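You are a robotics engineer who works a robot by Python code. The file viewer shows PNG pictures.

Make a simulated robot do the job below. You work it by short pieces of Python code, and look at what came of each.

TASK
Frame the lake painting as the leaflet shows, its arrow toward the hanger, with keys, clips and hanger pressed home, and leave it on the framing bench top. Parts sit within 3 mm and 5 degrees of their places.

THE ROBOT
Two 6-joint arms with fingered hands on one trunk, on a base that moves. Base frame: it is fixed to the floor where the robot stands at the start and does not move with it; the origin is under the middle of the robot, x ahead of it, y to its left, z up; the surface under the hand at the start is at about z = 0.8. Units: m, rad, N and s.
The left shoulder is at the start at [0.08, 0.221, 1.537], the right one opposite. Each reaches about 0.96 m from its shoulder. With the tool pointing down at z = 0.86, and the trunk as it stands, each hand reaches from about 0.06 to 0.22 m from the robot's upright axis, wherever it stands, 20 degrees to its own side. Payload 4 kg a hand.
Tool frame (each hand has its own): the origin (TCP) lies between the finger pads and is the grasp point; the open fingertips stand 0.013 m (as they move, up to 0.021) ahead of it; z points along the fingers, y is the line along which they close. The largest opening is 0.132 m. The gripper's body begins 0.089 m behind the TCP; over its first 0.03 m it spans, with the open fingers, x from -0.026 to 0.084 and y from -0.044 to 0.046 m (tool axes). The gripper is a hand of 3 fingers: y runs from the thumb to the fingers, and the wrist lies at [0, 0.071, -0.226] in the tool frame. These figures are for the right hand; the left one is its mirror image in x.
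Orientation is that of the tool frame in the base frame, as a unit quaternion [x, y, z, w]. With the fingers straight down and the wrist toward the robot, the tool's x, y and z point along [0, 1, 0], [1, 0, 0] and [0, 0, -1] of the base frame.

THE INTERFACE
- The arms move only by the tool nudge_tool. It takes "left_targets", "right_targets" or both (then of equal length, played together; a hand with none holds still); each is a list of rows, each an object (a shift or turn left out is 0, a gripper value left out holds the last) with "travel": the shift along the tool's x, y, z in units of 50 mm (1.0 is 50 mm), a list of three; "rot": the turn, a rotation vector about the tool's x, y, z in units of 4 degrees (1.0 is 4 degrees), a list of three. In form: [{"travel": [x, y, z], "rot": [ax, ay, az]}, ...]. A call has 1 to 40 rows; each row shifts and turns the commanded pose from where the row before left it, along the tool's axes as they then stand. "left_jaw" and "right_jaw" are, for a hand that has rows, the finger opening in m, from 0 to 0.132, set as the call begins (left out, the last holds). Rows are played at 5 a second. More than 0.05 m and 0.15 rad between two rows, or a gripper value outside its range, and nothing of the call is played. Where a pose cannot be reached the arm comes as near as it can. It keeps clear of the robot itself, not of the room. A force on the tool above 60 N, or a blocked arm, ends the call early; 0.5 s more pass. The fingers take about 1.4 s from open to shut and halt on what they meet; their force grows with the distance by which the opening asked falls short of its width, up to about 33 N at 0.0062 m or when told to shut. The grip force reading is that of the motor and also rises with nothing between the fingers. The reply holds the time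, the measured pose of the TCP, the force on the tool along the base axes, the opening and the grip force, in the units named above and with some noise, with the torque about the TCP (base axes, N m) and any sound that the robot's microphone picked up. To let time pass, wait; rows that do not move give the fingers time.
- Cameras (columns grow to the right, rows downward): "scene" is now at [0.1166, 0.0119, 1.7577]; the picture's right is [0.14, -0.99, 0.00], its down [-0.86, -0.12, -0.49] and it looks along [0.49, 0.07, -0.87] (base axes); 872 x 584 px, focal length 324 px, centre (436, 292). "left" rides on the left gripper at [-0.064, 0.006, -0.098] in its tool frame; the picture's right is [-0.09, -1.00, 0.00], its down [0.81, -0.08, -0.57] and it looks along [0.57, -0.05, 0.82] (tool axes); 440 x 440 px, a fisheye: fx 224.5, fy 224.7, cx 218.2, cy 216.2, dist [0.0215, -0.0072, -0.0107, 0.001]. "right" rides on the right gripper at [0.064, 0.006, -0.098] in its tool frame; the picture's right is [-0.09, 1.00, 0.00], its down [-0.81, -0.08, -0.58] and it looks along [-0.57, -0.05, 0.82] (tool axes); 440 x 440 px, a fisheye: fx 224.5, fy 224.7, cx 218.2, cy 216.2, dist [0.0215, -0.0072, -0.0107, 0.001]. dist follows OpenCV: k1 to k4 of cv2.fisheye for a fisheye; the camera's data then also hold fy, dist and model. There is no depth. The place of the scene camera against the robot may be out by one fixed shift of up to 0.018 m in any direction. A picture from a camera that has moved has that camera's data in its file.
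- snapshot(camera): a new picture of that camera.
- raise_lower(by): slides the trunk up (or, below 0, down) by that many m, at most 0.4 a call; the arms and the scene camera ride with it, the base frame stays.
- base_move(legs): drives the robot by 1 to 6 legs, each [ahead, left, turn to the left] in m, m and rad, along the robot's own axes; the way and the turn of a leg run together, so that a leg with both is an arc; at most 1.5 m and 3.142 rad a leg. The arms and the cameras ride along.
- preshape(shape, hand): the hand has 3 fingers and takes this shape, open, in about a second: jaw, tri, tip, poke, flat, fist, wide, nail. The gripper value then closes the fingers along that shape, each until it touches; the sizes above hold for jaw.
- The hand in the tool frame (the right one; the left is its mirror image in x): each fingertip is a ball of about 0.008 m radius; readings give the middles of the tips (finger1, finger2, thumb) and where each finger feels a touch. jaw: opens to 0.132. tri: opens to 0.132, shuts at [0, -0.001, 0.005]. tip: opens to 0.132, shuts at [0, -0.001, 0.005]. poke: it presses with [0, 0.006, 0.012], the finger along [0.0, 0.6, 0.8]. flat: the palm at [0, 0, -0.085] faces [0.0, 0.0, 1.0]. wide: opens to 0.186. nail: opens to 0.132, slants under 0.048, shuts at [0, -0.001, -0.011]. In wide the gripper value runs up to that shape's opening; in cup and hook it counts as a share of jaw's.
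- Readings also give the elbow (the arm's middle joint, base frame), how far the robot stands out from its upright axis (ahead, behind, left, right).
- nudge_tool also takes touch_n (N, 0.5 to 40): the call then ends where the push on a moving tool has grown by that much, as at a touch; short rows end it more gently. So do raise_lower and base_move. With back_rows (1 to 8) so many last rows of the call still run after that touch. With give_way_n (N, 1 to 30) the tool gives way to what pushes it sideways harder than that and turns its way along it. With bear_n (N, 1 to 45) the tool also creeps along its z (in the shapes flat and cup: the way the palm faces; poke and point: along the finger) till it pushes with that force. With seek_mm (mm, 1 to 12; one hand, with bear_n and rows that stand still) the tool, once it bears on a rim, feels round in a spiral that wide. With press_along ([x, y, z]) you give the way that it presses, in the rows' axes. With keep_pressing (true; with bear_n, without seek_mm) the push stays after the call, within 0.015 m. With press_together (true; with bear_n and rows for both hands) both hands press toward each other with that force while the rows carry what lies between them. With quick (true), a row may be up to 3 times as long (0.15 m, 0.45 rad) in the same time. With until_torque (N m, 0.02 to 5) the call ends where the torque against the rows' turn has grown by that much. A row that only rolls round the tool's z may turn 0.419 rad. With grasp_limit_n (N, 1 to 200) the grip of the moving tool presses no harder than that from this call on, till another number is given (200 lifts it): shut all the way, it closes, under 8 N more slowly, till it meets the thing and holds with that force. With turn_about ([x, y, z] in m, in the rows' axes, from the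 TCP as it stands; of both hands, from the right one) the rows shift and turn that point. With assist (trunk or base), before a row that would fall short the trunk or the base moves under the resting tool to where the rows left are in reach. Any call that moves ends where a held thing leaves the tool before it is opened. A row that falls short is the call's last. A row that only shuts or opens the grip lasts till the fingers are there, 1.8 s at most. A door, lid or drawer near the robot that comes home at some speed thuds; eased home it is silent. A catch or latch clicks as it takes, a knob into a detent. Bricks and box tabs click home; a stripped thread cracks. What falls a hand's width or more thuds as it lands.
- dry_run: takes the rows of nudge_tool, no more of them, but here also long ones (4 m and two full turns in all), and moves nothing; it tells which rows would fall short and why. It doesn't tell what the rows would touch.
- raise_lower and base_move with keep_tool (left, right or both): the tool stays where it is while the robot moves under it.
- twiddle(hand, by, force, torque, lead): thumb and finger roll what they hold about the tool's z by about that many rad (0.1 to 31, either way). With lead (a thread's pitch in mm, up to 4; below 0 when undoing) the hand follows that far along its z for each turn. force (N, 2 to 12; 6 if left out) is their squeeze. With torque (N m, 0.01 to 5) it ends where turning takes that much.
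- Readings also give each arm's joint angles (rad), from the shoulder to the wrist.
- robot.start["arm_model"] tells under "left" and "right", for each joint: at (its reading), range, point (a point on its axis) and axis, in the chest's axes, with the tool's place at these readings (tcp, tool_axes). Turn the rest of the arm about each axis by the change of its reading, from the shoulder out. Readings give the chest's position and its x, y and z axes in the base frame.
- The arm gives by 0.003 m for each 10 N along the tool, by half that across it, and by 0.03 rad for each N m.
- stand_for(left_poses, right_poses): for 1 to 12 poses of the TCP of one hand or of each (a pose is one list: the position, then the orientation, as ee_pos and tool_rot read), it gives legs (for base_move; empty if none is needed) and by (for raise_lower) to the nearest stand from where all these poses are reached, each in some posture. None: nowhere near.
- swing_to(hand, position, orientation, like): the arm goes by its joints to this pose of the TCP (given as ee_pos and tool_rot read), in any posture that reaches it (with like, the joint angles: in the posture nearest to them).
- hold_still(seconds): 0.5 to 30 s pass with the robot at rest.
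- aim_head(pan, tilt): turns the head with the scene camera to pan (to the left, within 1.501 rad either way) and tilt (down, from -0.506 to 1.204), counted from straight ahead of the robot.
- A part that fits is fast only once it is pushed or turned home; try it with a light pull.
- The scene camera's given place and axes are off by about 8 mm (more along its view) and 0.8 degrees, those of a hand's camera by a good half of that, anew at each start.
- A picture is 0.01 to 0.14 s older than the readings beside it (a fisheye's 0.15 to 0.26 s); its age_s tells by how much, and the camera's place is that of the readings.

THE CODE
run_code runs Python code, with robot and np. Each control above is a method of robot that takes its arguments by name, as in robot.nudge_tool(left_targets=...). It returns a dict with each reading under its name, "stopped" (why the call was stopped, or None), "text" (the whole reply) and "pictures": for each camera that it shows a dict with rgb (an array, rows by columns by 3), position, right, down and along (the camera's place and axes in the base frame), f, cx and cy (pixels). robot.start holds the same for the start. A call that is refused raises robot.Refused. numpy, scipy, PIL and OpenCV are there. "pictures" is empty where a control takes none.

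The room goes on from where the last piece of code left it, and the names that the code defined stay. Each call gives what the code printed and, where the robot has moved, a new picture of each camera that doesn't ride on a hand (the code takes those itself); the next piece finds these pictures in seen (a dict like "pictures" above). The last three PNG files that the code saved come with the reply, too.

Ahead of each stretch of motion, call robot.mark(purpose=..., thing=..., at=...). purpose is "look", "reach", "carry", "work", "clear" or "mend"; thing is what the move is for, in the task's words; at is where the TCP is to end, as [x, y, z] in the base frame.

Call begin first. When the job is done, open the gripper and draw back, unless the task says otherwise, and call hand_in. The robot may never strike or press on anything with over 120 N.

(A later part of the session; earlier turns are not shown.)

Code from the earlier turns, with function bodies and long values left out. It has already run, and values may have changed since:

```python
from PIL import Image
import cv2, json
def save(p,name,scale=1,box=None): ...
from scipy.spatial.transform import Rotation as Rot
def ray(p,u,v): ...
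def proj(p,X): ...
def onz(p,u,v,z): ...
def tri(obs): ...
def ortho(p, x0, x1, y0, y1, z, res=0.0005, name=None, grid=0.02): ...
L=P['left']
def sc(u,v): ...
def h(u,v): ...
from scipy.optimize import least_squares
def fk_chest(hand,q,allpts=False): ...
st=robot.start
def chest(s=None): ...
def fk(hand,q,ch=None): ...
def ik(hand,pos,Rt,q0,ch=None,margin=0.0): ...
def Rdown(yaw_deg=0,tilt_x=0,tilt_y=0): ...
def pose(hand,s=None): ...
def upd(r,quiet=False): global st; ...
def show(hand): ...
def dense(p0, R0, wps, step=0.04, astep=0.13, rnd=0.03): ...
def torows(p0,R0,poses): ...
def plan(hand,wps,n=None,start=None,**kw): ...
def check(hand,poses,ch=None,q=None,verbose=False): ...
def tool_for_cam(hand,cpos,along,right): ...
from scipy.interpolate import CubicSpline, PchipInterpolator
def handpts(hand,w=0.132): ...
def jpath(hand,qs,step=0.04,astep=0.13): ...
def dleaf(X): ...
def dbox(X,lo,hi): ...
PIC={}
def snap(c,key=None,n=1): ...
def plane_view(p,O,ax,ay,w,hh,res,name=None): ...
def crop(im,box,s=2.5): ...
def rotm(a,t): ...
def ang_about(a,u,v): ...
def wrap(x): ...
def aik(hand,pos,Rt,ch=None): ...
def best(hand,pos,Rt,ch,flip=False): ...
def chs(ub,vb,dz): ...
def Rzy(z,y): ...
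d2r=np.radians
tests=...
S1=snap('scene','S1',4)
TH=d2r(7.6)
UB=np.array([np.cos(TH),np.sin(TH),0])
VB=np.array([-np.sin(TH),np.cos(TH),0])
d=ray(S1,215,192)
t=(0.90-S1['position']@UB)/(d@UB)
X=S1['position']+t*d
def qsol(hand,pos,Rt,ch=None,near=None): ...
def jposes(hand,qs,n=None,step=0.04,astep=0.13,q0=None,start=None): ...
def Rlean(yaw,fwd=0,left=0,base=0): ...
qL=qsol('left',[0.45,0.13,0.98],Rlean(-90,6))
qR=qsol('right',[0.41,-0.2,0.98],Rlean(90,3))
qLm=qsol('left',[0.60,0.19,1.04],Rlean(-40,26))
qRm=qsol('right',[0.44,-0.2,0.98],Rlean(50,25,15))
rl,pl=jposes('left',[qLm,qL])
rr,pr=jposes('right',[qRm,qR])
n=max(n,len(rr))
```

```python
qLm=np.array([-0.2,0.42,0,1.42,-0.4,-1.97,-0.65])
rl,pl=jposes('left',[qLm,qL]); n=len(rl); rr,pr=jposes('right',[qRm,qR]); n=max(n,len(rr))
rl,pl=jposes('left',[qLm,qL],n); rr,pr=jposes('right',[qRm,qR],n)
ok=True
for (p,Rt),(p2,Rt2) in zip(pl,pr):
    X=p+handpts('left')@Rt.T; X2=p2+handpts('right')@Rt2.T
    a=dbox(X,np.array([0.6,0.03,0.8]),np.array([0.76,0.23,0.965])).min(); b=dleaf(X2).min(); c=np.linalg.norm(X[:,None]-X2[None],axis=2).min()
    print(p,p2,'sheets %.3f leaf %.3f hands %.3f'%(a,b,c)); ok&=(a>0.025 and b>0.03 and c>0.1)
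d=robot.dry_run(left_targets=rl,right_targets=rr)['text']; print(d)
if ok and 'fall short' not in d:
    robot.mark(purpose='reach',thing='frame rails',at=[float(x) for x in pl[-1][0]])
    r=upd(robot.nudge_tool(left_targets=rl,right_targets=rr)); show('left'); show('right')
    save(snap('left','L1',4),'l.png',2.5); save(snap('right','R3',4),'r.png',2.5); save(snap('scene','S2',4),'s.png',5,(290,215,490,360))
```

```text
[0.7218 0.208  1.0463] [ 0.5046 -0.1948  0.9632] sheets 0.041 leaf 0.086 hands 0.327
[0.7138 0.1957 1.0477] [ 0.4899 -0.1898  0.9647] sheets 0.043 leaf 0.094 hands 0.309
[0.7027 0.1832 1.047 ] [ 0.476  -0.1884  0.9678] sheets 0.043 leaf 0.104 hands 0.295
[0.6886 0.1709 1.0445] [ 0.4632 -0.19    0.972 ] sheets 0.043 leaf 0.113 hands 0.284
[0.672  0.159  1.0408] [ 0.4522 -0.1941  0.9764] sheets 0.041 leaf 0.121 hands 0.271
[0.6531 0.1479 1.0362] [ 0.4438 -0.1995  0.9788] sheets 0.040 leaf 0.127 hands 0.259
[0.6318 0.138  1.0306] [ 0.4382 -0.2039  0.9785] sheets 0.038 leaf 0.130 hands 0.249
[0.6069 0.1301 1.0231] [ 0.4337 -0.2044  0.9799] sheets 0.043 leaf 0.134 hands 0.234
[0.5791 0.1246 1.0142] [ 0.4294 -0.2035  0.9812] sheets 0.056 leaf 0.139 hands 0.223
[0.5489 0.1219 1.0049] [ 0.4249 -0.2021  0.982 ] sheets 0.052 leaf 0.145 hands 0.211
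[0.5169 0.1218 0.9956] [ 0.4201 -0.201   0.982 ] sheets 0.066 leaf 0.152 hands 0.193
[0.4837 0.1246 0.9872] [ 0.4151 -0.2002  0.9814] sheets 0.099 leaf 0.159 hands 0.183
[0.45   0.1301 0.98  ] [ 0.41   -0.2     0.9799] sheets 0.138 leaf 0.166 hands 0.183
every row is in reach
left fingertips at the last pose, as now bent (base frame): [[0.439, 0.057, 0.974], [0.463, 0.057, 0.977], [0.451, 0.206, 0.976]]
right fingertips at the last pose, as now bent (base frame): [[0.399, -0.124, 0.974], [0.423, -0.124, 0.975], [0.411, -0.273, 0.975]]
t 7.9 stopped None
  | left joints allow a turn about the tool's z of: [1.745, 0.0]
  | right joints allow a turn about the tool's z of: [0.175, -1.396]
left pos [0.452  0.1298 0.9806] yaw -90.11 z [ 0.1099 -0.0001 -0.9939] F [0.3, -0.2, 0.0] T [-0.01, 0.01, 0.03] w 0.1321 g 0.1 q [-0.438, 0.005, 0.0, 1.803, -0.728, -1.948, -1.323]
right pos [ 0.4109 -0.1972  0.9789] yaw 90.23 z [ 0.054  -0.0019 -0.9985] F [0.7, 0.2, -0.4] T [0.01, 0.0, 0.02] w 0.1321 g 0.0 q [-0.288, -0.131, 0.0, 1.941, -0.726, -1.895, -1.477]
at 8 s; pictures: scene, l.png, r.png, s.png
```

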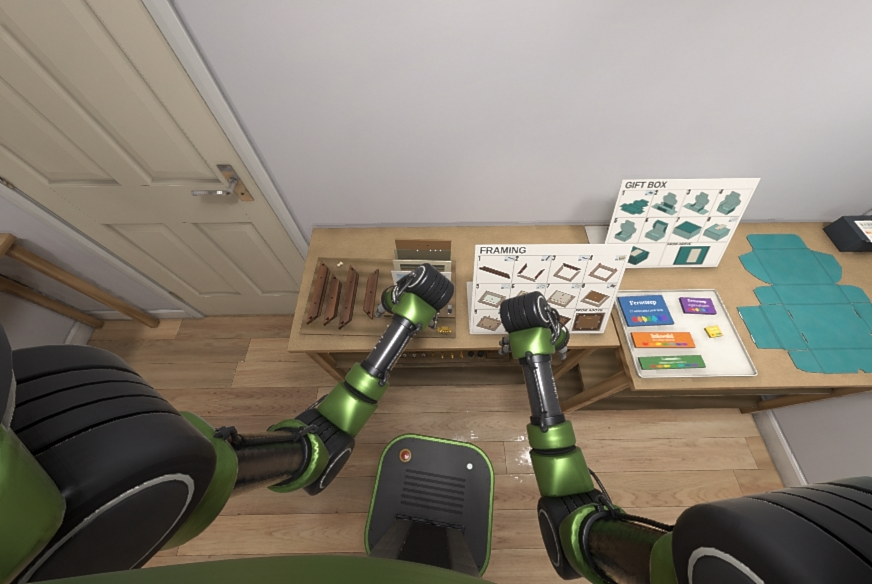

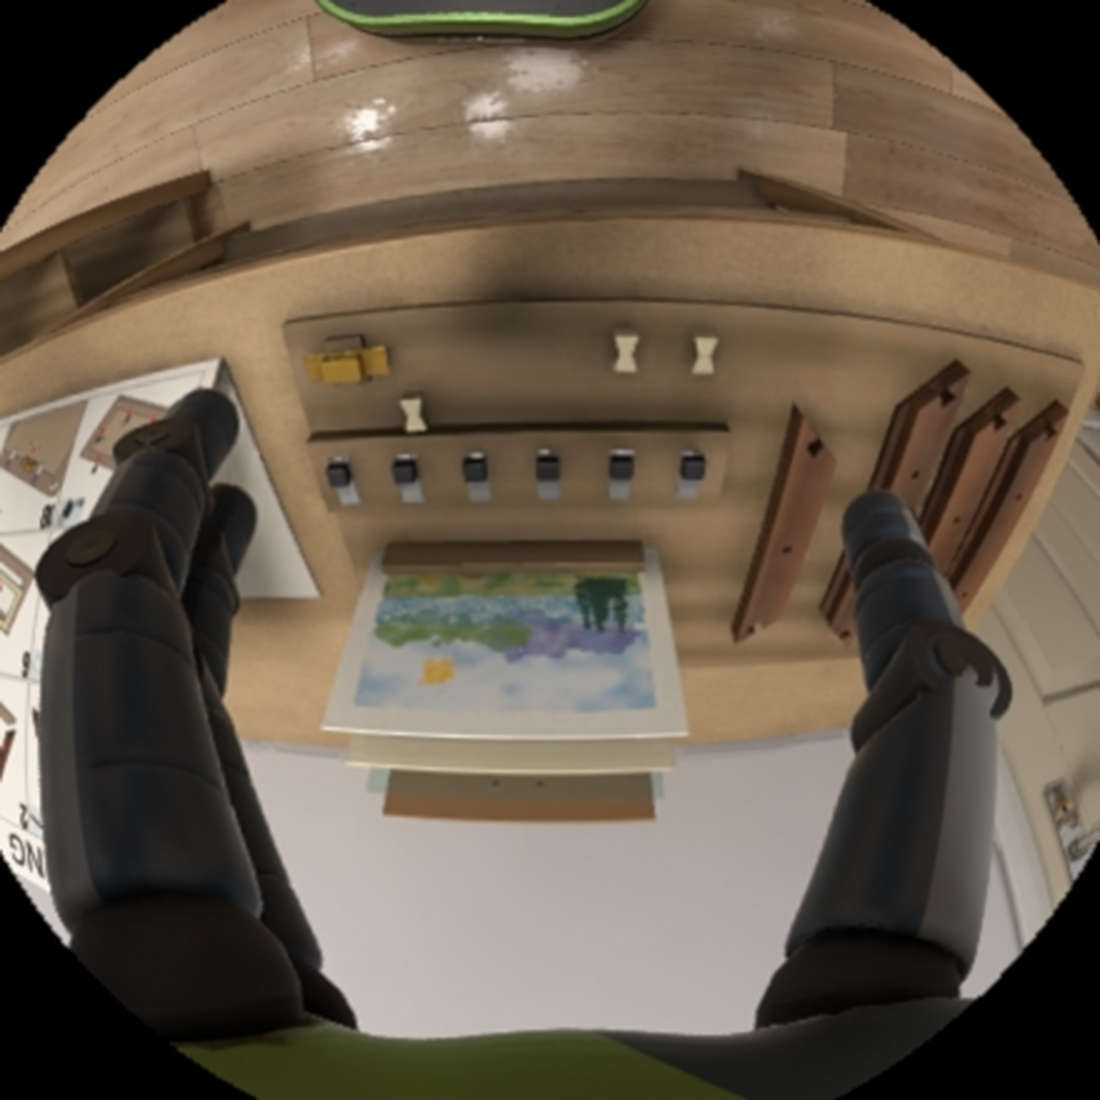

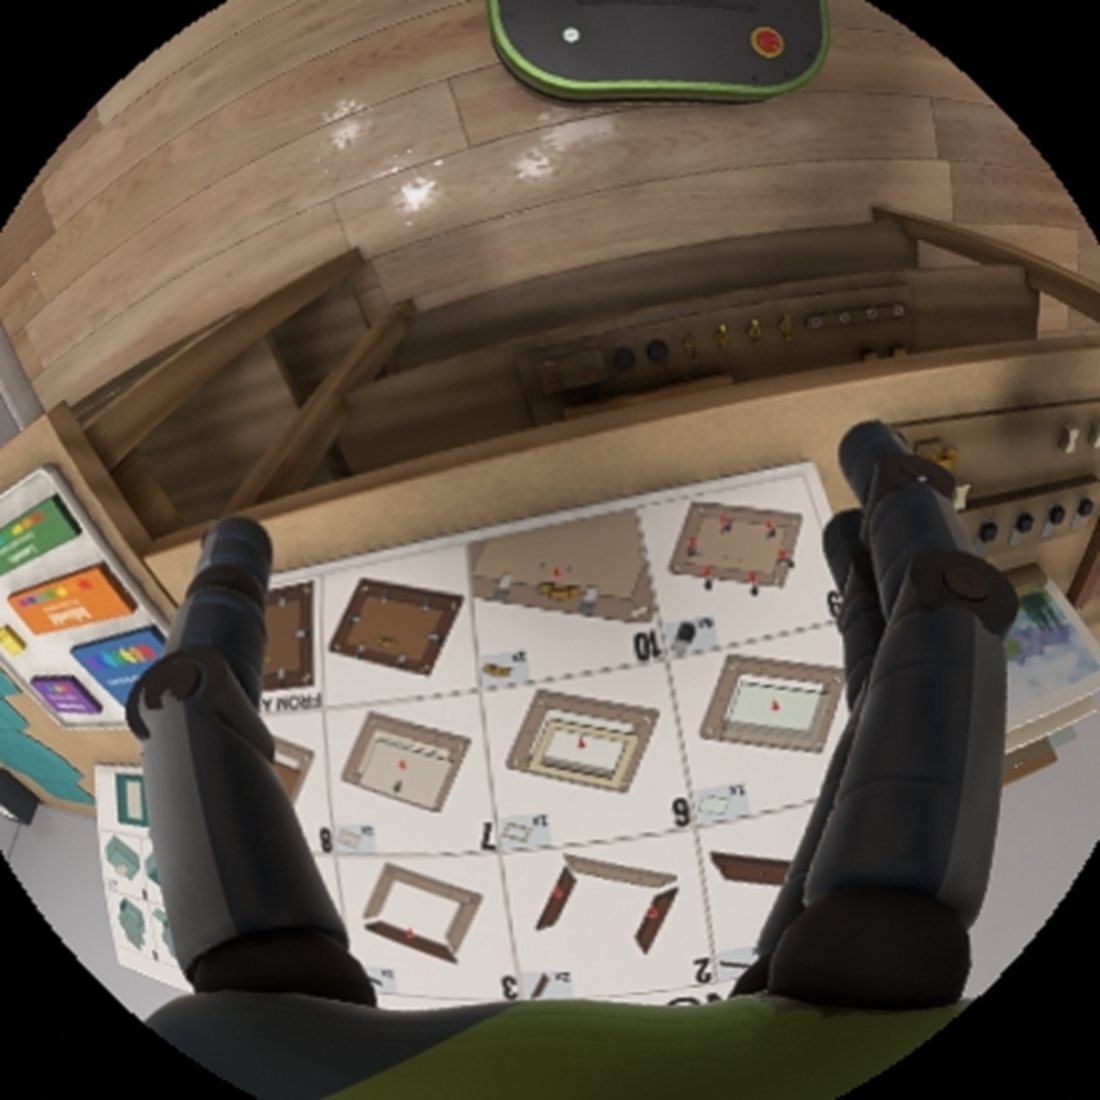

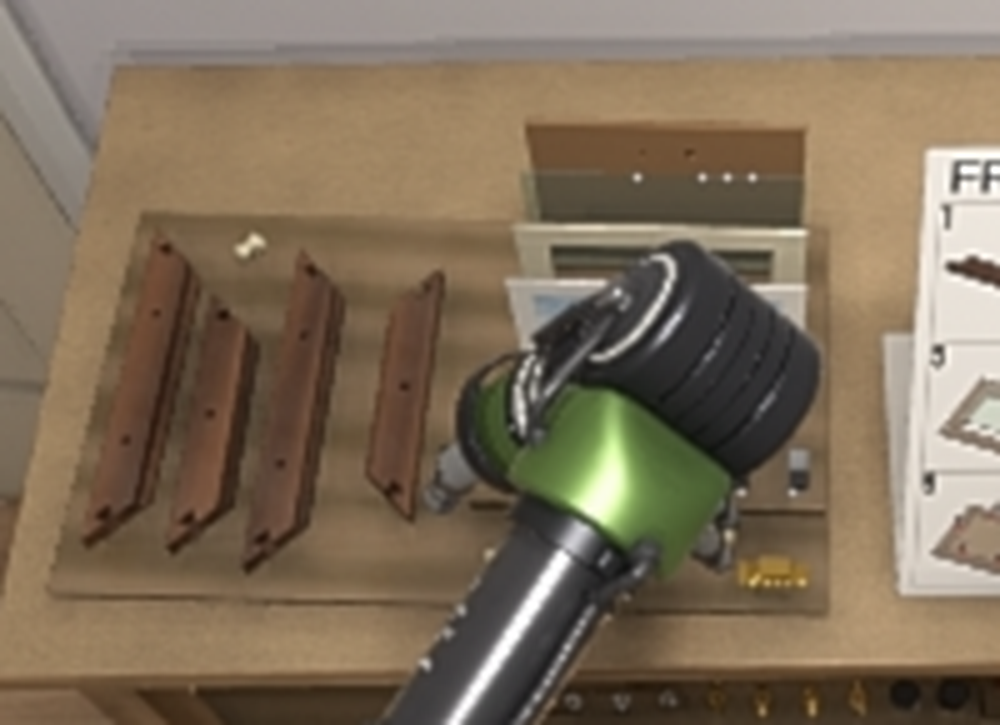

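```python
L1=PIC['L1']; S2=PIC['S2']
def s5(u,v): return (290+u/5-0.4,215+v/5-0.4)
for nm,a,b in[('paint TL',(1014,464),(688,734)),('mat TL',(906,435),(676,769)),('back TL',(682,385),(655,818)),('R1 hole',(939,526),(787,549)),('R1 far tip',(792,458),(738,640)),('R1 near tip',(1077,541),(795,405))]:
    X,e=tri([(L,*h(*a)),(L1,*h(*b))]); print(nm,X,e)
a=onz(L1,*h(287,323),0.803); b=onz(L1,*h(1081,363),0.803); print(a,b,np.linalg.norm(a-b),np.degrees(np.arctan2(a[0]-b[0],b[1]-a[1])))
a=onz(S2,*s5(828,613),0.803); b=onz(S2,*s5(48,594),0.803); print(a,b,np.linalg.norm(a-b),np.degrees(np.arctan2(a[0]-b[0],b[1]-a[1])))
ortho(L1,0.38,0.8,-0.05,0.55,0.815,0.0005,'ol.png',0.05)
```

```text
paint TL [0.6077 0.2086 0.9401] [array([-0.7,  4.8]), array([-3.3, -0.6])]
mat TL [0.6487 0.2144 0.939 ] [array([-0.6,  4.8]), array([-3. , -0.5])]
back TL [0.7307 0.2239 0.9364] [array([-0.3,  4.5]), array([-2.5, -0.4])]
R1 hole [0.5863 0.2889 0.822 ] [array([-0.4,  3.1]), array([-2.7, -0.5])]
R1 far tip [0.6827 0.2867 0.8166] [array([-0.5,  4.8]), array([-3.7, -0.6])]
R1 near tip [0.4926 0.263  0.8139] [array([-0.3,  2.1]), array([-2.3, -0.3])]
[ 0.475  -0.0057  0.803 ] [0.4153 0.49   0.803 ] 0.49935070078554145 6.8644906286818
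[0.4952 0.0032 0.803 ] [0.4404 0.4938 0.803 ] 0.4936539192392536 6.3817313960602995
at 8 s; pictures: ol.png
```

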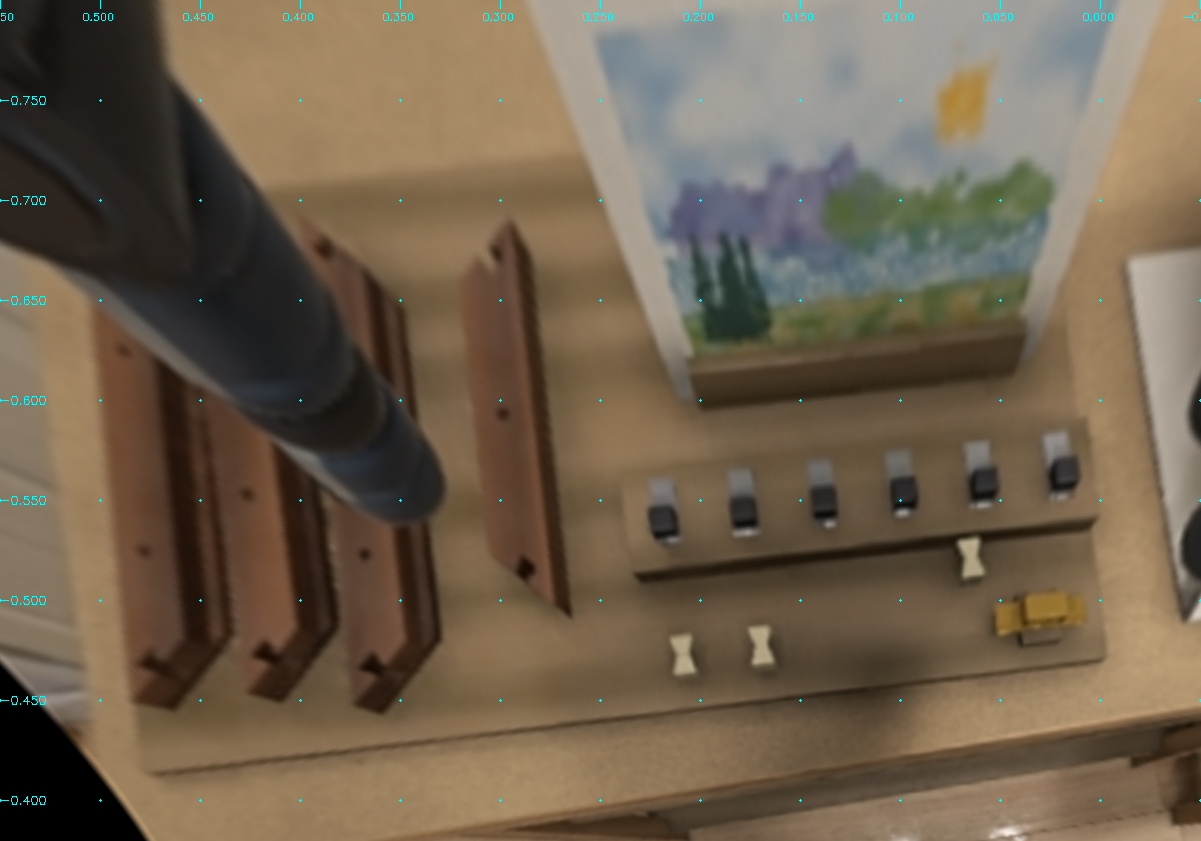

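```python
TH=d2r(6.6); UB=np.array([np.cos(TH),np.sin(TH),0]); VB=np.array([-np.sin(TH),np.cos(TH),0])
x0,y0,h0=st['robot x, y, heading']; tgt=0.14*UB+0.2*VB; dth=TH-h0
d=Rot.from_euler('z',-(h0+dth/2)).apply([tgt[0]-x0,tgt[1]-y0,0])/np.sinc(dth/2/np.pi)
endL=tgt+Rot.from_euler('z',TH).apply(pose('left')[0]); print(d,dth,endL)
robot.mark(purpose='reach',thing='frame rails',at=[float(x) for x in endL])
r=upd(robot.base_move(legs=[[float(d[0]),float(d[1]),float(dth)]])); show('left'); show('right'); print(st['robot x, y, heading'],st['chest position'],st['chest axes'])
save(snap('left','L2',6),'l.png',2.5); save(snap('right','R4',6),'r.png',2.5); snap('scene','S3',4)
ortho(PIC['L2'],0.38,0.95,0.1,0.6,0.82,0.0005,'ol.png',0.05);
```

```text
[0.1261 0.2096 0.    ] 0.11219173063162574 [0.5502 0.3957 0.9806]
t 10.2 stopped None
left pos [0.5496 0.3984 0.98  ] yaw -83.35 z [ 0.1074  0.0102 -0.9942] F [0.1, -0.7, 0.0] T [0.0, -0.02, 0.01] w 0.1321 g 0.0 q [-0.436, 0.007, 0.0, 1.801, -0.726, -1.948, -1.323]
right pos [0.5452 0.0667 0.9788] yaw 96.53 z [ 0.048   0.0007 -0.9988] F [-0.1, 0.7, 0.7] T [-0.03, -0.03, -0.01] w 0.1321 g 0.1 q [-0.288, -0.129, 0.0, 1.939, -0.728, -1.899, -1.478]
[0.1136, 0.2178, 0.114] [0.1179, 0.2176, 1.5366] [[0.9936, 0.1131, -0.0026], [-0.1131, 0.9936, -0.0011], [0.0024, 0.0014, 1.0]]
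at 10 s; pictures: scene, l.png, r.png, ol.png
```

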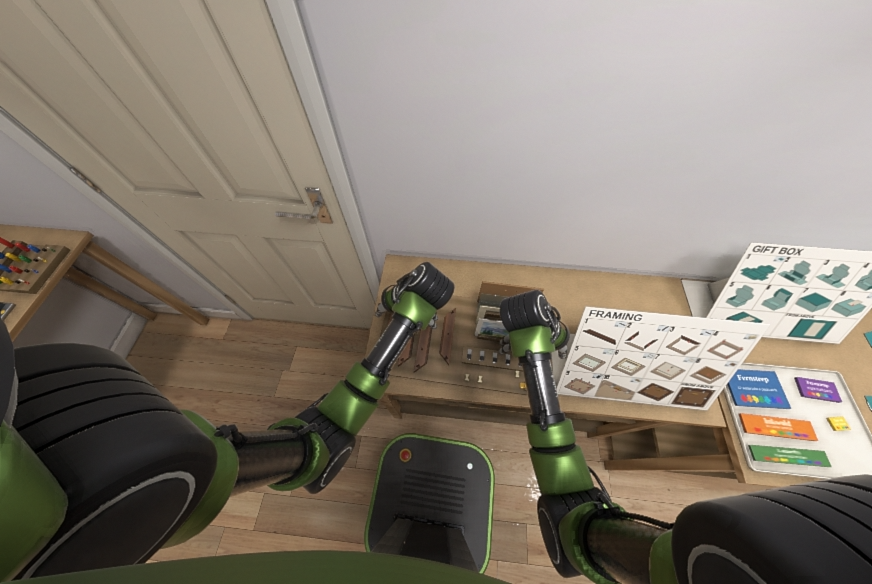

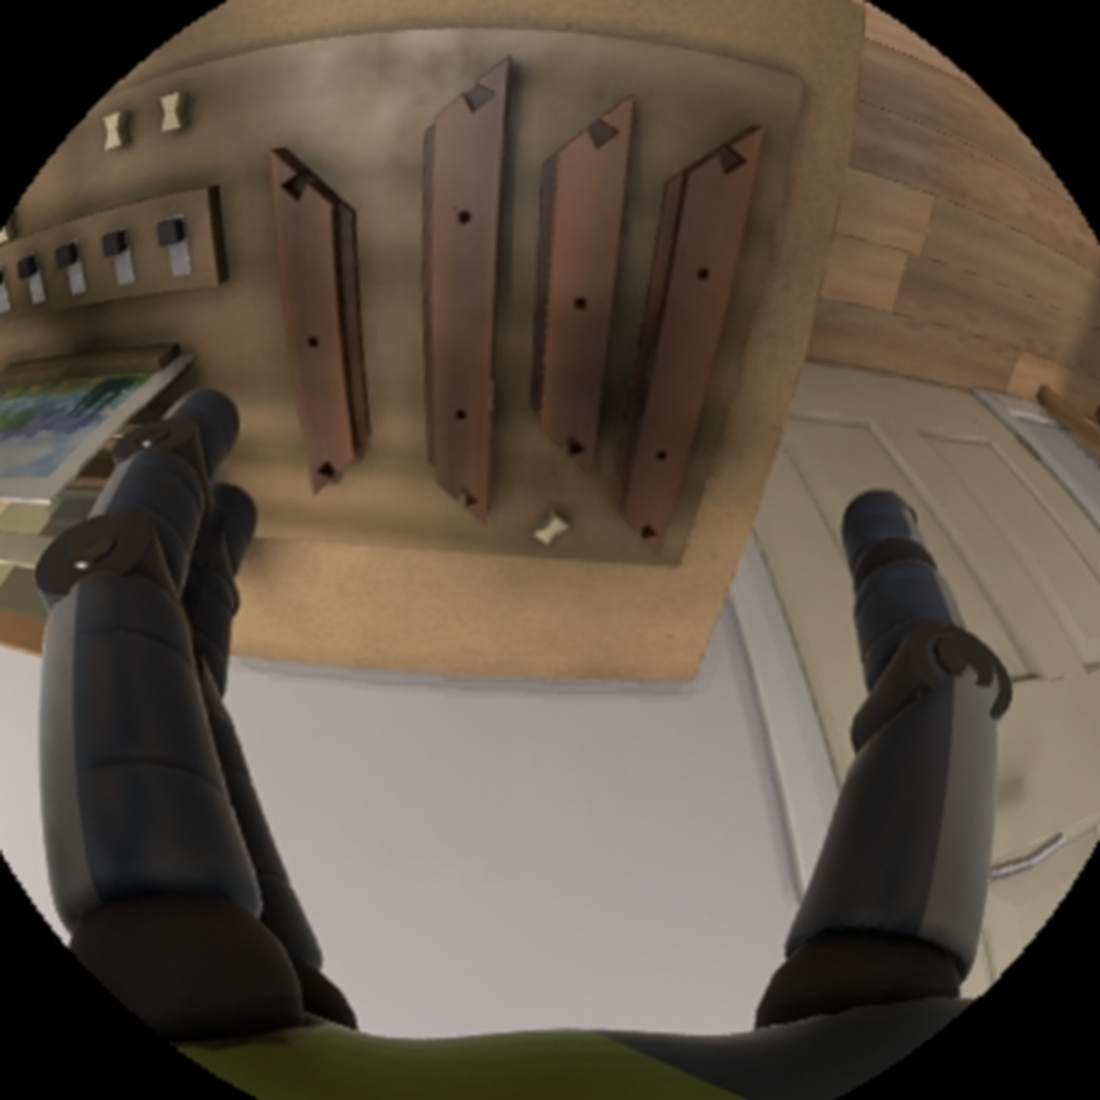

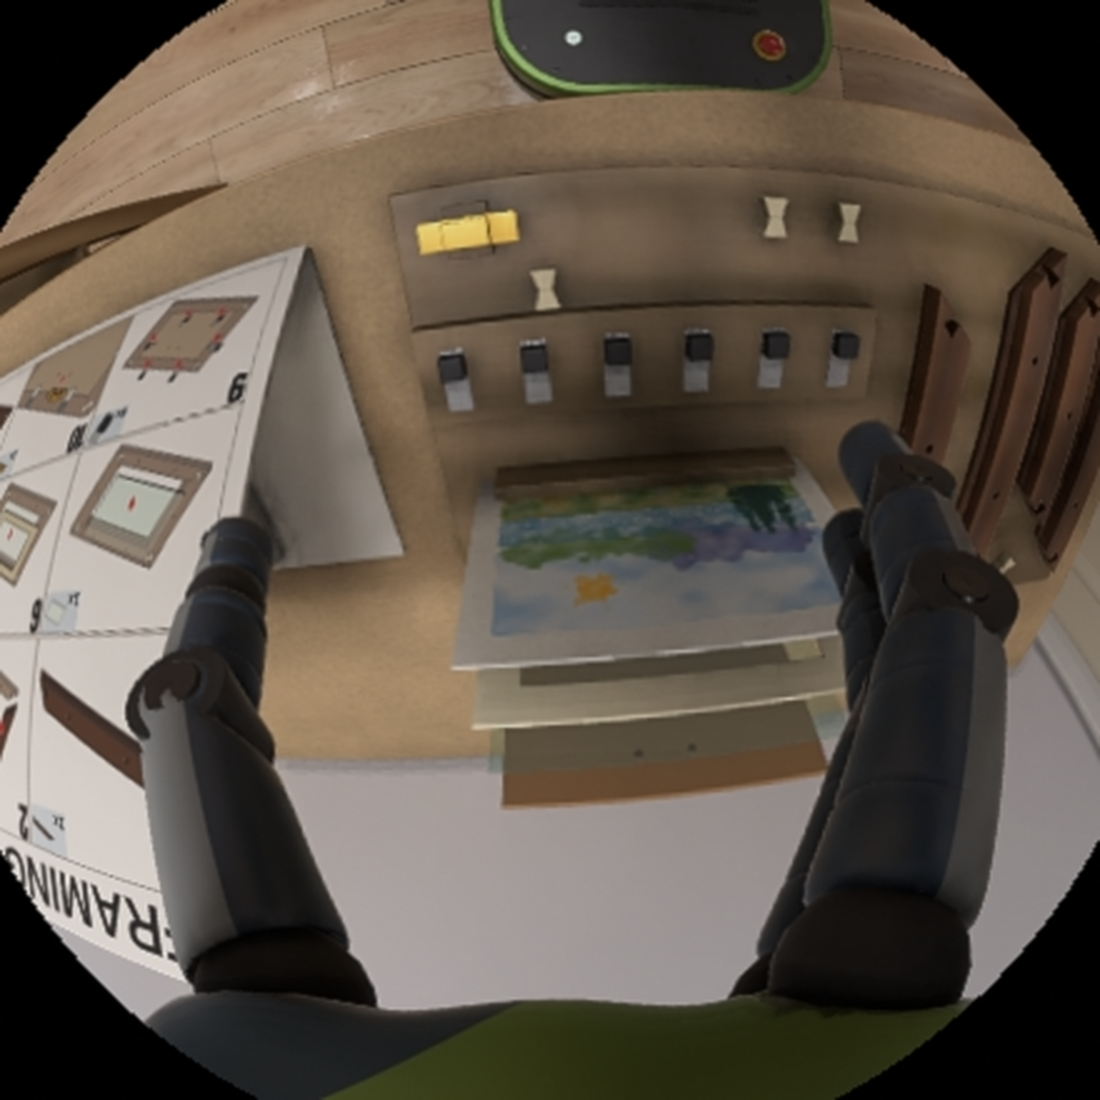

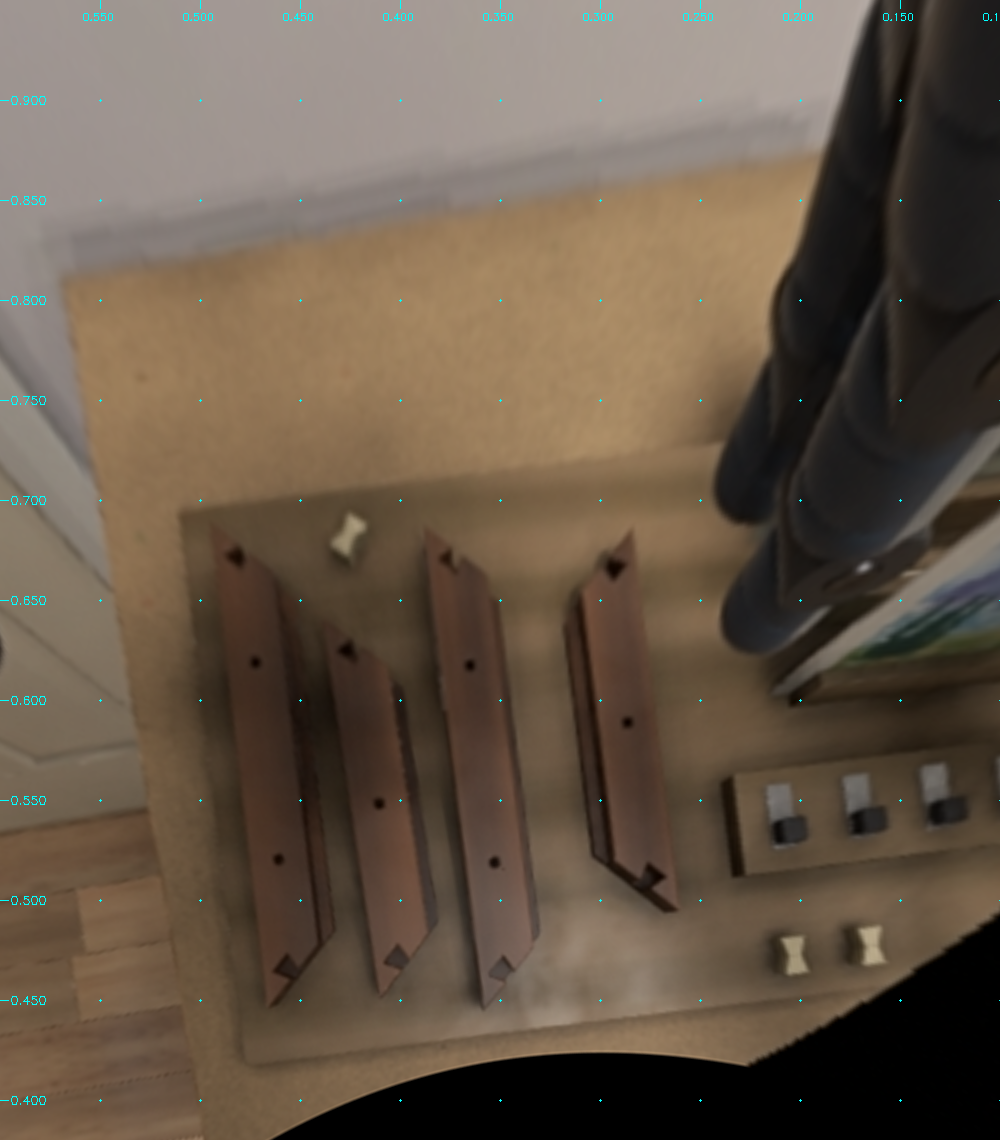

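```python
RW=Rot.from_euler('z',TH).as_matrix()   # work -> base
def pose(hand,s=None):
    s=s or st
    return RW.T@np.array(s[hand+'_ee_pos']),RW.T@Rot.from_quat(s[hand+'_tool_rot']).as_matrix()
def chest(s=None):
    s=s or st
    return RW.T@np.array(s['chest position']),RW.T@np.array(s['chest axes']).T
def toW(p):
    p=dict(p)
    for k in('position','right','down','along'): p[k]=RW.T@p[k]
    return p
RAW={k:toW(v) for k,v in PIC.items()}
for hnd,k in(('left','L2'),('right','R4')):
    p,Rt=pose(hnd); pp=RAW[k]; print(hnd,p,Rt.T@(pp['position']-p),(Rt.T@np.array([pp['right'],pp['down'],pp['along']]).T).T.round(4).tolist(),fk(hnd,st[hnd+'_joint angles'])[0]-p)
def mark(purpose,thing,at): robot.mark(purpose=purpose,thing=thing,at=[round(float(x),4) for x in RW@np.array(at)])
def zoom(p,pts,half=12,s=10,name=None,cols=6,gamma=1.0):
    tiles=[]
    for (u,v) in pts:
        M=np.array([[1/s,0,u-half],[0,1/s,v-half]])
        t=cv2.warpAffine(p['rgb'],M,(2*half*s,2*half*s),flags=cv2.INTER_CUBIC|cv2.WARP_INVERSE_MAP)
        if gamma!=1: t=(255*(t/255.)**gamma).astype(np.uint8)
        c=half*s; cv2.line(t,(c-6,c),(c+6,c),(0,255,0),1); cv2.line(t,(c,c-6),(c,c+6),(0,255,0),1); tiles.append(t)
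    while len(tiles)%cols: tiles.append(np.zeros_like(tiles[0]))
    im=np.vstack([np.hstack(tiles[i:i+cols]) for i in range(0,len(tiles),cols)])
    if name: Image.fromarray(im).save(name)
    return im
def blob(p,u,v,r=4,dark=True):
    g=p['rgb'].astype(float).mean(2)
    for it in range(4):
        ui,vi=int(round(u)),int(round(v)); R_=int(r+3)
        Y,X=np.mgrid[vi-R_:vi+R_+1,ui-R_:ui+R_+1]; G=g[Y,X]; D=np.hypot(X-u,Y-v)
        ring=(D>r)&(D<r+2); A=np.c_[np.ones(ring.sum()),X[ring]-u,Y[ring]-v]; co=np.linalg.lstsq(A,G[ring],rcond=None)[0]
        bg=co[0]+co[1]*(X-u)+co[2]*(Y-v); W=(bg-G) if dark else (G-bg); W=np.where(D<=r,W,0); W=np.maximum(W-0.25*W.max(),0)
        u,v=(W*X).sum()/W.sum(),(W*Y).sum()/W.sum()
    return u,v
OBS={}
def ob(name,key,uv,r=None,dark=True):
    if r: uv=blob(RAW[key],*uv,r,dark)
    OBS[(name,key)]=tuple(uv); return uv
for nm,uv in dict(h1=(313,342),h2n=(464,216),h2f=(461,414),h3=(580,302),h4n=(703,273),h4f=(661,455)).items(): ob(nm,'L2',h(*uv),4)
for nm,uv in dict(h1=(787,549),h2n=(916,473),h3=(956,519),h4n=(1018,496)).items(): ob(nm,'L1',h(*uv),3)
for nm,uv in dict(h1=(939,526),h2f=(847,612),h4f=(786,715)).items(): ob(nm,'L0',h(*uv),2.5)
ob('k1','L2',h(172,111),10,False);ob('k2','L2',h(114,131),10,False);ob('k4','L2',h(551,528),10,False)
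ob('k1','L1',h(704,356),10,False);ob('k2','L1',h(625,354),10,False);ob('k4','L0',h(723,633),9,False)
ob('trayFL','L2',h(803,74));ob('trayFL','L1',h(1081,363));ob('trayBL','L2',h(680,565));ob('trayBL','L0',h(671,694))
ob('benchBL','L2',h(697,680));ob('benchBL','L0',h(530,678))
ob('stripFL','L2',h(207,186));ob('stripFL','L1',h(728,431))
ob('pTL','L0',h(1014,464));ob('pTL','L1',h(688,734));ob('mTL','L0',h(906,435));ob('mTL','L1',h(676,769));ob('bTL','L0',h(682,385));ob('bTL','L1',h(655,818))
ks=list(OBS); 
im=[zoom(RAW[k[1]],[OBS[k]],10,8,cols=1,gamma=0.7) for k in ks]
for t,k in zip(im,ks): cv2.putText(t,k[0]+' '+k[1],(3,12),0,0.45,(255,255,0),1)
while len(im)%8: im.append(np.zeros_like(im[0]))
Image.fromarray(np.vstack([np.hstack(im[i:i+8]) for i in range(0,len(im),8)])).save('z.png')
```

```text
left [0.5917 0.3326 0.98  ] [-0.0651  0.0072 -0.0981] [[-0.0914, -0.9959, -0.0007], [0.8139, -0.0743, -0.5762], [0.5737, -0.0532, 0.8173]] [-0.0036 -0.002   0.0017]
right [0.5493 0.0036 0.9788] [ 0.0653  0.0051 -0.0971] [[-0.0922, 0.9958, -0.0003], [-0.8139, -0.0755, -0.576], [-0.5735, -0.0528, 0.8175]] [-0.0042 -0.0012  0.0009]
at 10 s; pictures: z.png
```

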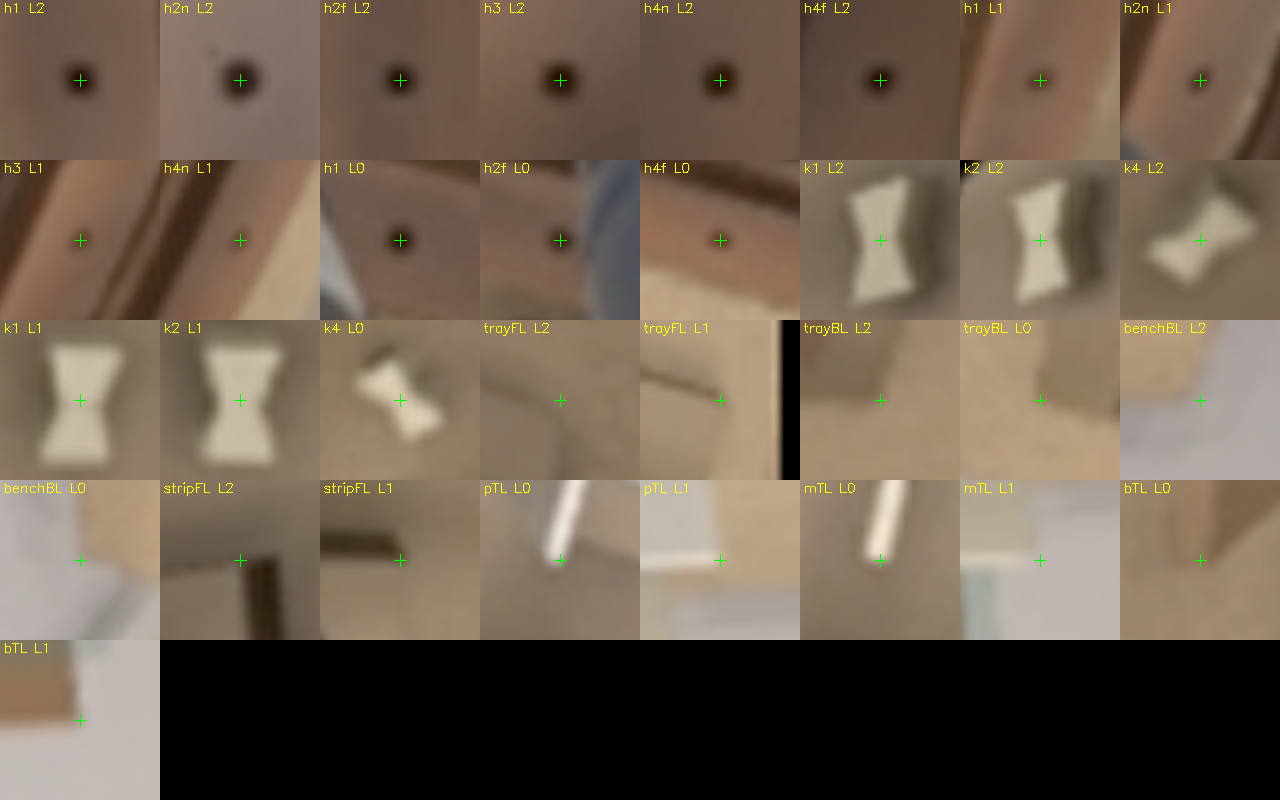

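```python
CORR={'L':np.zeros(6),'R':np.zeros(6),'S':np.zeros(6)}
def corr(p,c,extra=None):
    Rc=np.array([p['right'],p['down'],p['along']]).T; Rc=Rot.from_matrix(Rc).as_matrix()
    q=dict(p); q['position']=p['position']+Rc@c[:3]; Rn=Rc@Rot.from_rotvec(c[3:]).as_matrix()
    if extra is not None:
        q['position']=q['position']+extra[:3]; Rn=Rot.from_rotvec(extra[3:]).as_matrix()@Rn
    q['right'],q['down'],q['along']=Rn.T
    return q
def cam(key): return corr(RAW[key],CORR[key[0]])
WT={}
def bundle(sig_view=(0.0003,0.0008),same=[],fixed={},verbose=True,loose={},zfix={}):
    names=sorted({n for n,k in OBS}); names=[n for n in names if sum(1 for a,b in OBS if a==n)>=2]
    obs=[(n,k) for n,k in OBS if n in names]; keys=sorted({k for n,k in obs}); cams=sorted({k[0] for k in keys})
    X0=[tri([(cam(k),*OBS[(n,k)]) for a,k in obs if a==n])[0] for n in names]
    nc,nk,npt=len(cams),len(keys),len(names)
    byk={k:[(names.index(n),OBS[(n,k)],WT.get((n,k),WT.get(n,0.25))) for n,kk in obs if kk==k] for k in keys}
    def f(x):
        C=x[:6*nc].reshape(-1,6); E=x[6*nc:6*(nc+nk)].reshape(-1,6); X=x[6*(nc+nk):].reshape(-1,3); res=[]
        for i,k in enumerate(keys):
            p=corr(RAW[k],C[cams.index(k[0])],E[i]); o=byk[k]
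            res.append(((proj(p,X[[a[0] for a in o]])-np.array([a[1] for a in o]))/np.array([a[2] for a in o])[:,None]).ravel())
        for i,c in enumerate(cams): res.append(C[i]/(np.r_[[0.003]*3,[0.006]*3]*(3 if c=='S' else 1)))
        for i,k in enumerate(keys): s=loose.get(k,sig_view); res.append(E[i]/np.r_[[s[0]]*3,[s[1]]*3])
        for grp in same:
            z=X[[names.index(n) for n in grp if n in names],2]; res.append((z-z.mean())/0.0001)
        for n,z in zfix.items():
            if n in names: res.append([(X[names.index(n),2]-z)/0.0002])
        return np.concatenate(res)
    x0=np.r_[np.concatenate([CORR[c] for c in cams]),np.zeros(6*nk),np.ravel(X0)]
    r=least_squares(f,x0,loss='soft_l1',f_scale=2.0,x_scale=1e-3)
    cov=np.linalg.inv(r.jac.T@r.jac); sd=np.sqrt(np.diag(cov)); x=r.x
    for i,c in enumerate(cams):
        CORR[c]=x[6*i:6*i+6]; print(c,'mm',(x[6*i:6*i+3]*1e3).round(2),'+-',(sd[6*i:6*i+3]*1e3).round(2),'deg',np.degrees(x[6*i+3:6*i+6]).round(2),'+-',np.degrees(sd[6*i+3:6*i+6]).round(2))
    E=x[6*nc:6*(nc+nk)].reshape(-1,6); X=x[6*(nc+nk):].reshape(-1,3); PT={n:X[i] for i,n in enumerate(names)}
    print('cost',round(2*r.cost,1),'nobs',len(obs))
    if verbose:
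        for i,k in enumerate(keys): print(' view',k,(E[i,:3]*1e3).round(2),np.degrees(E[i,3:]).round(2))
        for i,n in enumerate(names):
            print(' ',n,X[i],(sd[6*(nc+nk)+3*i:][:3]*1e3).round(1),[(k,(proj(corr(RAW[k],CORR[k[0]],E[keys.index(k)]),X[i])-OBS[(n,k)]).round(1).tolist()) for a,k in obs if a==n])
    return PT
for n in('trayFL','trayBL','benchBL','stripFL','pTL','mTL','bTL'): WT[n]=0.7
OBS[('bTL','L0')]=(OBS[('bTL','L0')][0]-1,OBS[('bTL','L0')][1]+1); WT['bTL']=1.5
PT=bundle(same=[['h1','h2n','h2f','h3','h4n','h4f'],['k1','k2','k4']],loose={'L2':(0.001,0.002)})
```

```text
L mm [0.06 4.92 1.9 ] +- [1.21 1.71 3.05] deg [-0.18 -0.36  0.2 ] +- [0.13 0.15 0.18]
cost 16.9 nobs 33
 view L0 [-0.02  0.02 -0.  ] [-0.    0.01 -0.01]
 view L1 [ 0.05 -0.06  0.01] [-0.02 -0.    0.02]
 view L2 [-0.4   0.44 -0.  ] [ 0.04 -0.01 -0.17]
  bTL [0.7516 0.1396 0.9425] [2.4 1.7 4.5] [('L0', [0.0, -0.3]), ('L1', [0.6, 0.1])]
  benchBL [0.9065 0.4853 0.8029] [3.5 3.  4.6] [('L2', [0.1, 0.1]), ('L0', [0.1, -0.1])]
  h1 [0.6195 0.2194 0.8293] [1.2 0.7 3.6] [('L2', [-0.1, -0.0]), ('L1', [0.0, 0.2]), ('L0', [0.0, 0.1])]
  h2f [0.6565 0.292  0.8293] [1.3 0.8 3.6] [('L2', [-0.0, -0.0]), ('L0', [-0.1, 0.0])]
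  h2n [0.5601 0.2922 0.8293] [1.2 0.8 3.6] [('L2', [0.0, 0.1]), ('L1', [-0.1, -0.2])]
  h3 [0.5953 0.3442 0.8293] [1.2 0.9 3.6] [('L2', [-0.0, 0.1]), ('L1', [0.0, -0.1])]
  h4f [0.6709 0.3952 0.8293] [1.4 1.1 3.6] [('L2', [-0.0, -0.0]), ('L0', [-0.1, 0.1])]
  h4n [0.5745 0.396  0.8293] [1.2 1.1 3.6] [('L2', [0.0, 0.0]), ('L1', [-0.1, -0.0])]
  k1 [0.4964 0.1494 0.8242] [1.3 0.9 3.6] [('L2', [-0.0, -0.1]), ('L1', [0.0, 0.1])]
  k2 [0.4964 0.1111 0.8242] [1.4 1.  3.6] [('L2', [0.1, -0.2]), ('L1', [-0.1, 0.1])]
  k4 [0.7317 0.3429 0.8242] [1.5 1.  3.6] [('L2', [0.1, 0.1]), ('L0', [0.1, -0.2])]
  mTL [0.6707 0.1393 0.9445] [1.5 1.  3.5] [('L0', [0.0, -0.0]), ('L1', [0.0, 0.0])]
  pTL [0.6304 0.1386 0.9452] [1.4 0.9 3.5] [('L0', [-0.0, 0.0]), ('L1', [-0.1, -0.0])]
  stripFL [0.539  0.1681 0.8234] [1.5 1.1 3.8] [('L2', [-0.1, 0.4]), ('L1', [0.2, -0.4])]
  trayBL [0.7645 0.4311 0.8111] [2.3 2.  4.2] [('L2', [0.0, 0.0]), ('L0', [0.1, -0.0])]
  trayFL [0.4729 0.4298 0.8122] [1.5 1.9 4.4] [('L2', [-0.5, 0.5]), ('L1', [1.2, -0.6])]
at 10 s; pictures: none, as the robot has not moved
```

```python
MNT={'L':(np.array([-0.064,0.006,-0.098]),Rot.from_matrix(np.array([[-0.0919,-0.9958,0],[0.8143,-0.0752,-0.5755],[0.5731,-0.0529,0.8178]]).T).as_matrix()),
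     'R':(np.array([0.064,0.006,-0.098]),Rot.from_matrix(np.array([[-0.0919,0.9958,0],[-0.8143,-0.0752,-0.5755],[-0.5731,-0.0529,0.8178]]).T).as_matrix())}
def toolof(key):
    p=RAW[key]; m,Rm=MNT[key[0]]; Rc=Rot.from_matrix(np.array([p['right'],p['down'],p['along']]).T).as_matrix(); Rt=Rc@Rm.T
    return p['position']-Rt@m,Rt
def sphere_outline(p,C,r,n=60):
    d=C-p['position']; D=np.linalg.norm(d); d/=D; a=np.cross(d,[0.3,0.5,0.8]); a/=np.linalg.norm(a); b=np.cross(d,a)
    s=r/D; t=np.linspace(0,2*np.pi,n,endpoint=False)
    return proj(p,p['position']+np.sqrt(1-s*s)*d+s*(np.outer(np.cos(t),a)+np.outer(np.sin(t),b)))
def overlay(p,box,s,polys=[],dots=[],name=None,gamma=0.7):
    x0,y0,x1,y1=box; M=np.array([[1/s,0,x0],[0,1/s,y0]])
    t=cv2.warpAffine(p['rgb'],M,(int((x1-x0)*s),int((y1-y0)*s)),flags=cv2.INTER_CUBIC|cv2.WARP_INVERSE_MAP)
    t=np.ascontiguousarray((255*(t/255.)**gamma).astype(np.uint8))
    for P_ in polys: cv2.polylines(t,[np.round((np.array(P_)-[x0,y0])*s*16).astype(np.int32)],True,(0,255,0),1,cv2.LINE_AA,4)
    for D in dots:
        for d in np.atleast_2d(D): cv2.circle(t,tuple(np.round((d-[x0,y0])*s*16).astype(int)),20,(255,0,0),-1,cv2.LINE_AA,4)
    if name: Image.fromarray(t).save(name)
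    return t
TIP=np.array([[0.012,0.074,0.005],[-0.012,0.074,0.005],[0,-0.075,0.004]])
tiles=[]
for key in('L1','L2','R3'):
    p=cam(key); tp,Rt=toolof(key); row=[]
    for T in TIP:
        C=tp+Rt@T; c=proj(p,C)
        row.append(overlay(p,(c[0]-25,c[1]-25,c[0]+25,c[1]+25),7,dots=[sphere_outline(p,C,0.008,30),c]))
    tiles.append(np.hstack(row))
Image.fromarray(np.vstack(tiles)).save('z.png')
print(toolof('L2')[0],pose('left')[0],toolof('R4')[0],pose('right')[0])
```

```text
[0.5907 0.3314 0.98  ] [0.5917 0.3326 0.98  ] [0.5481 0.0027 0.9778] [0.5493 0.0036 0.9788]
at 10 s; pictures: z.png
```

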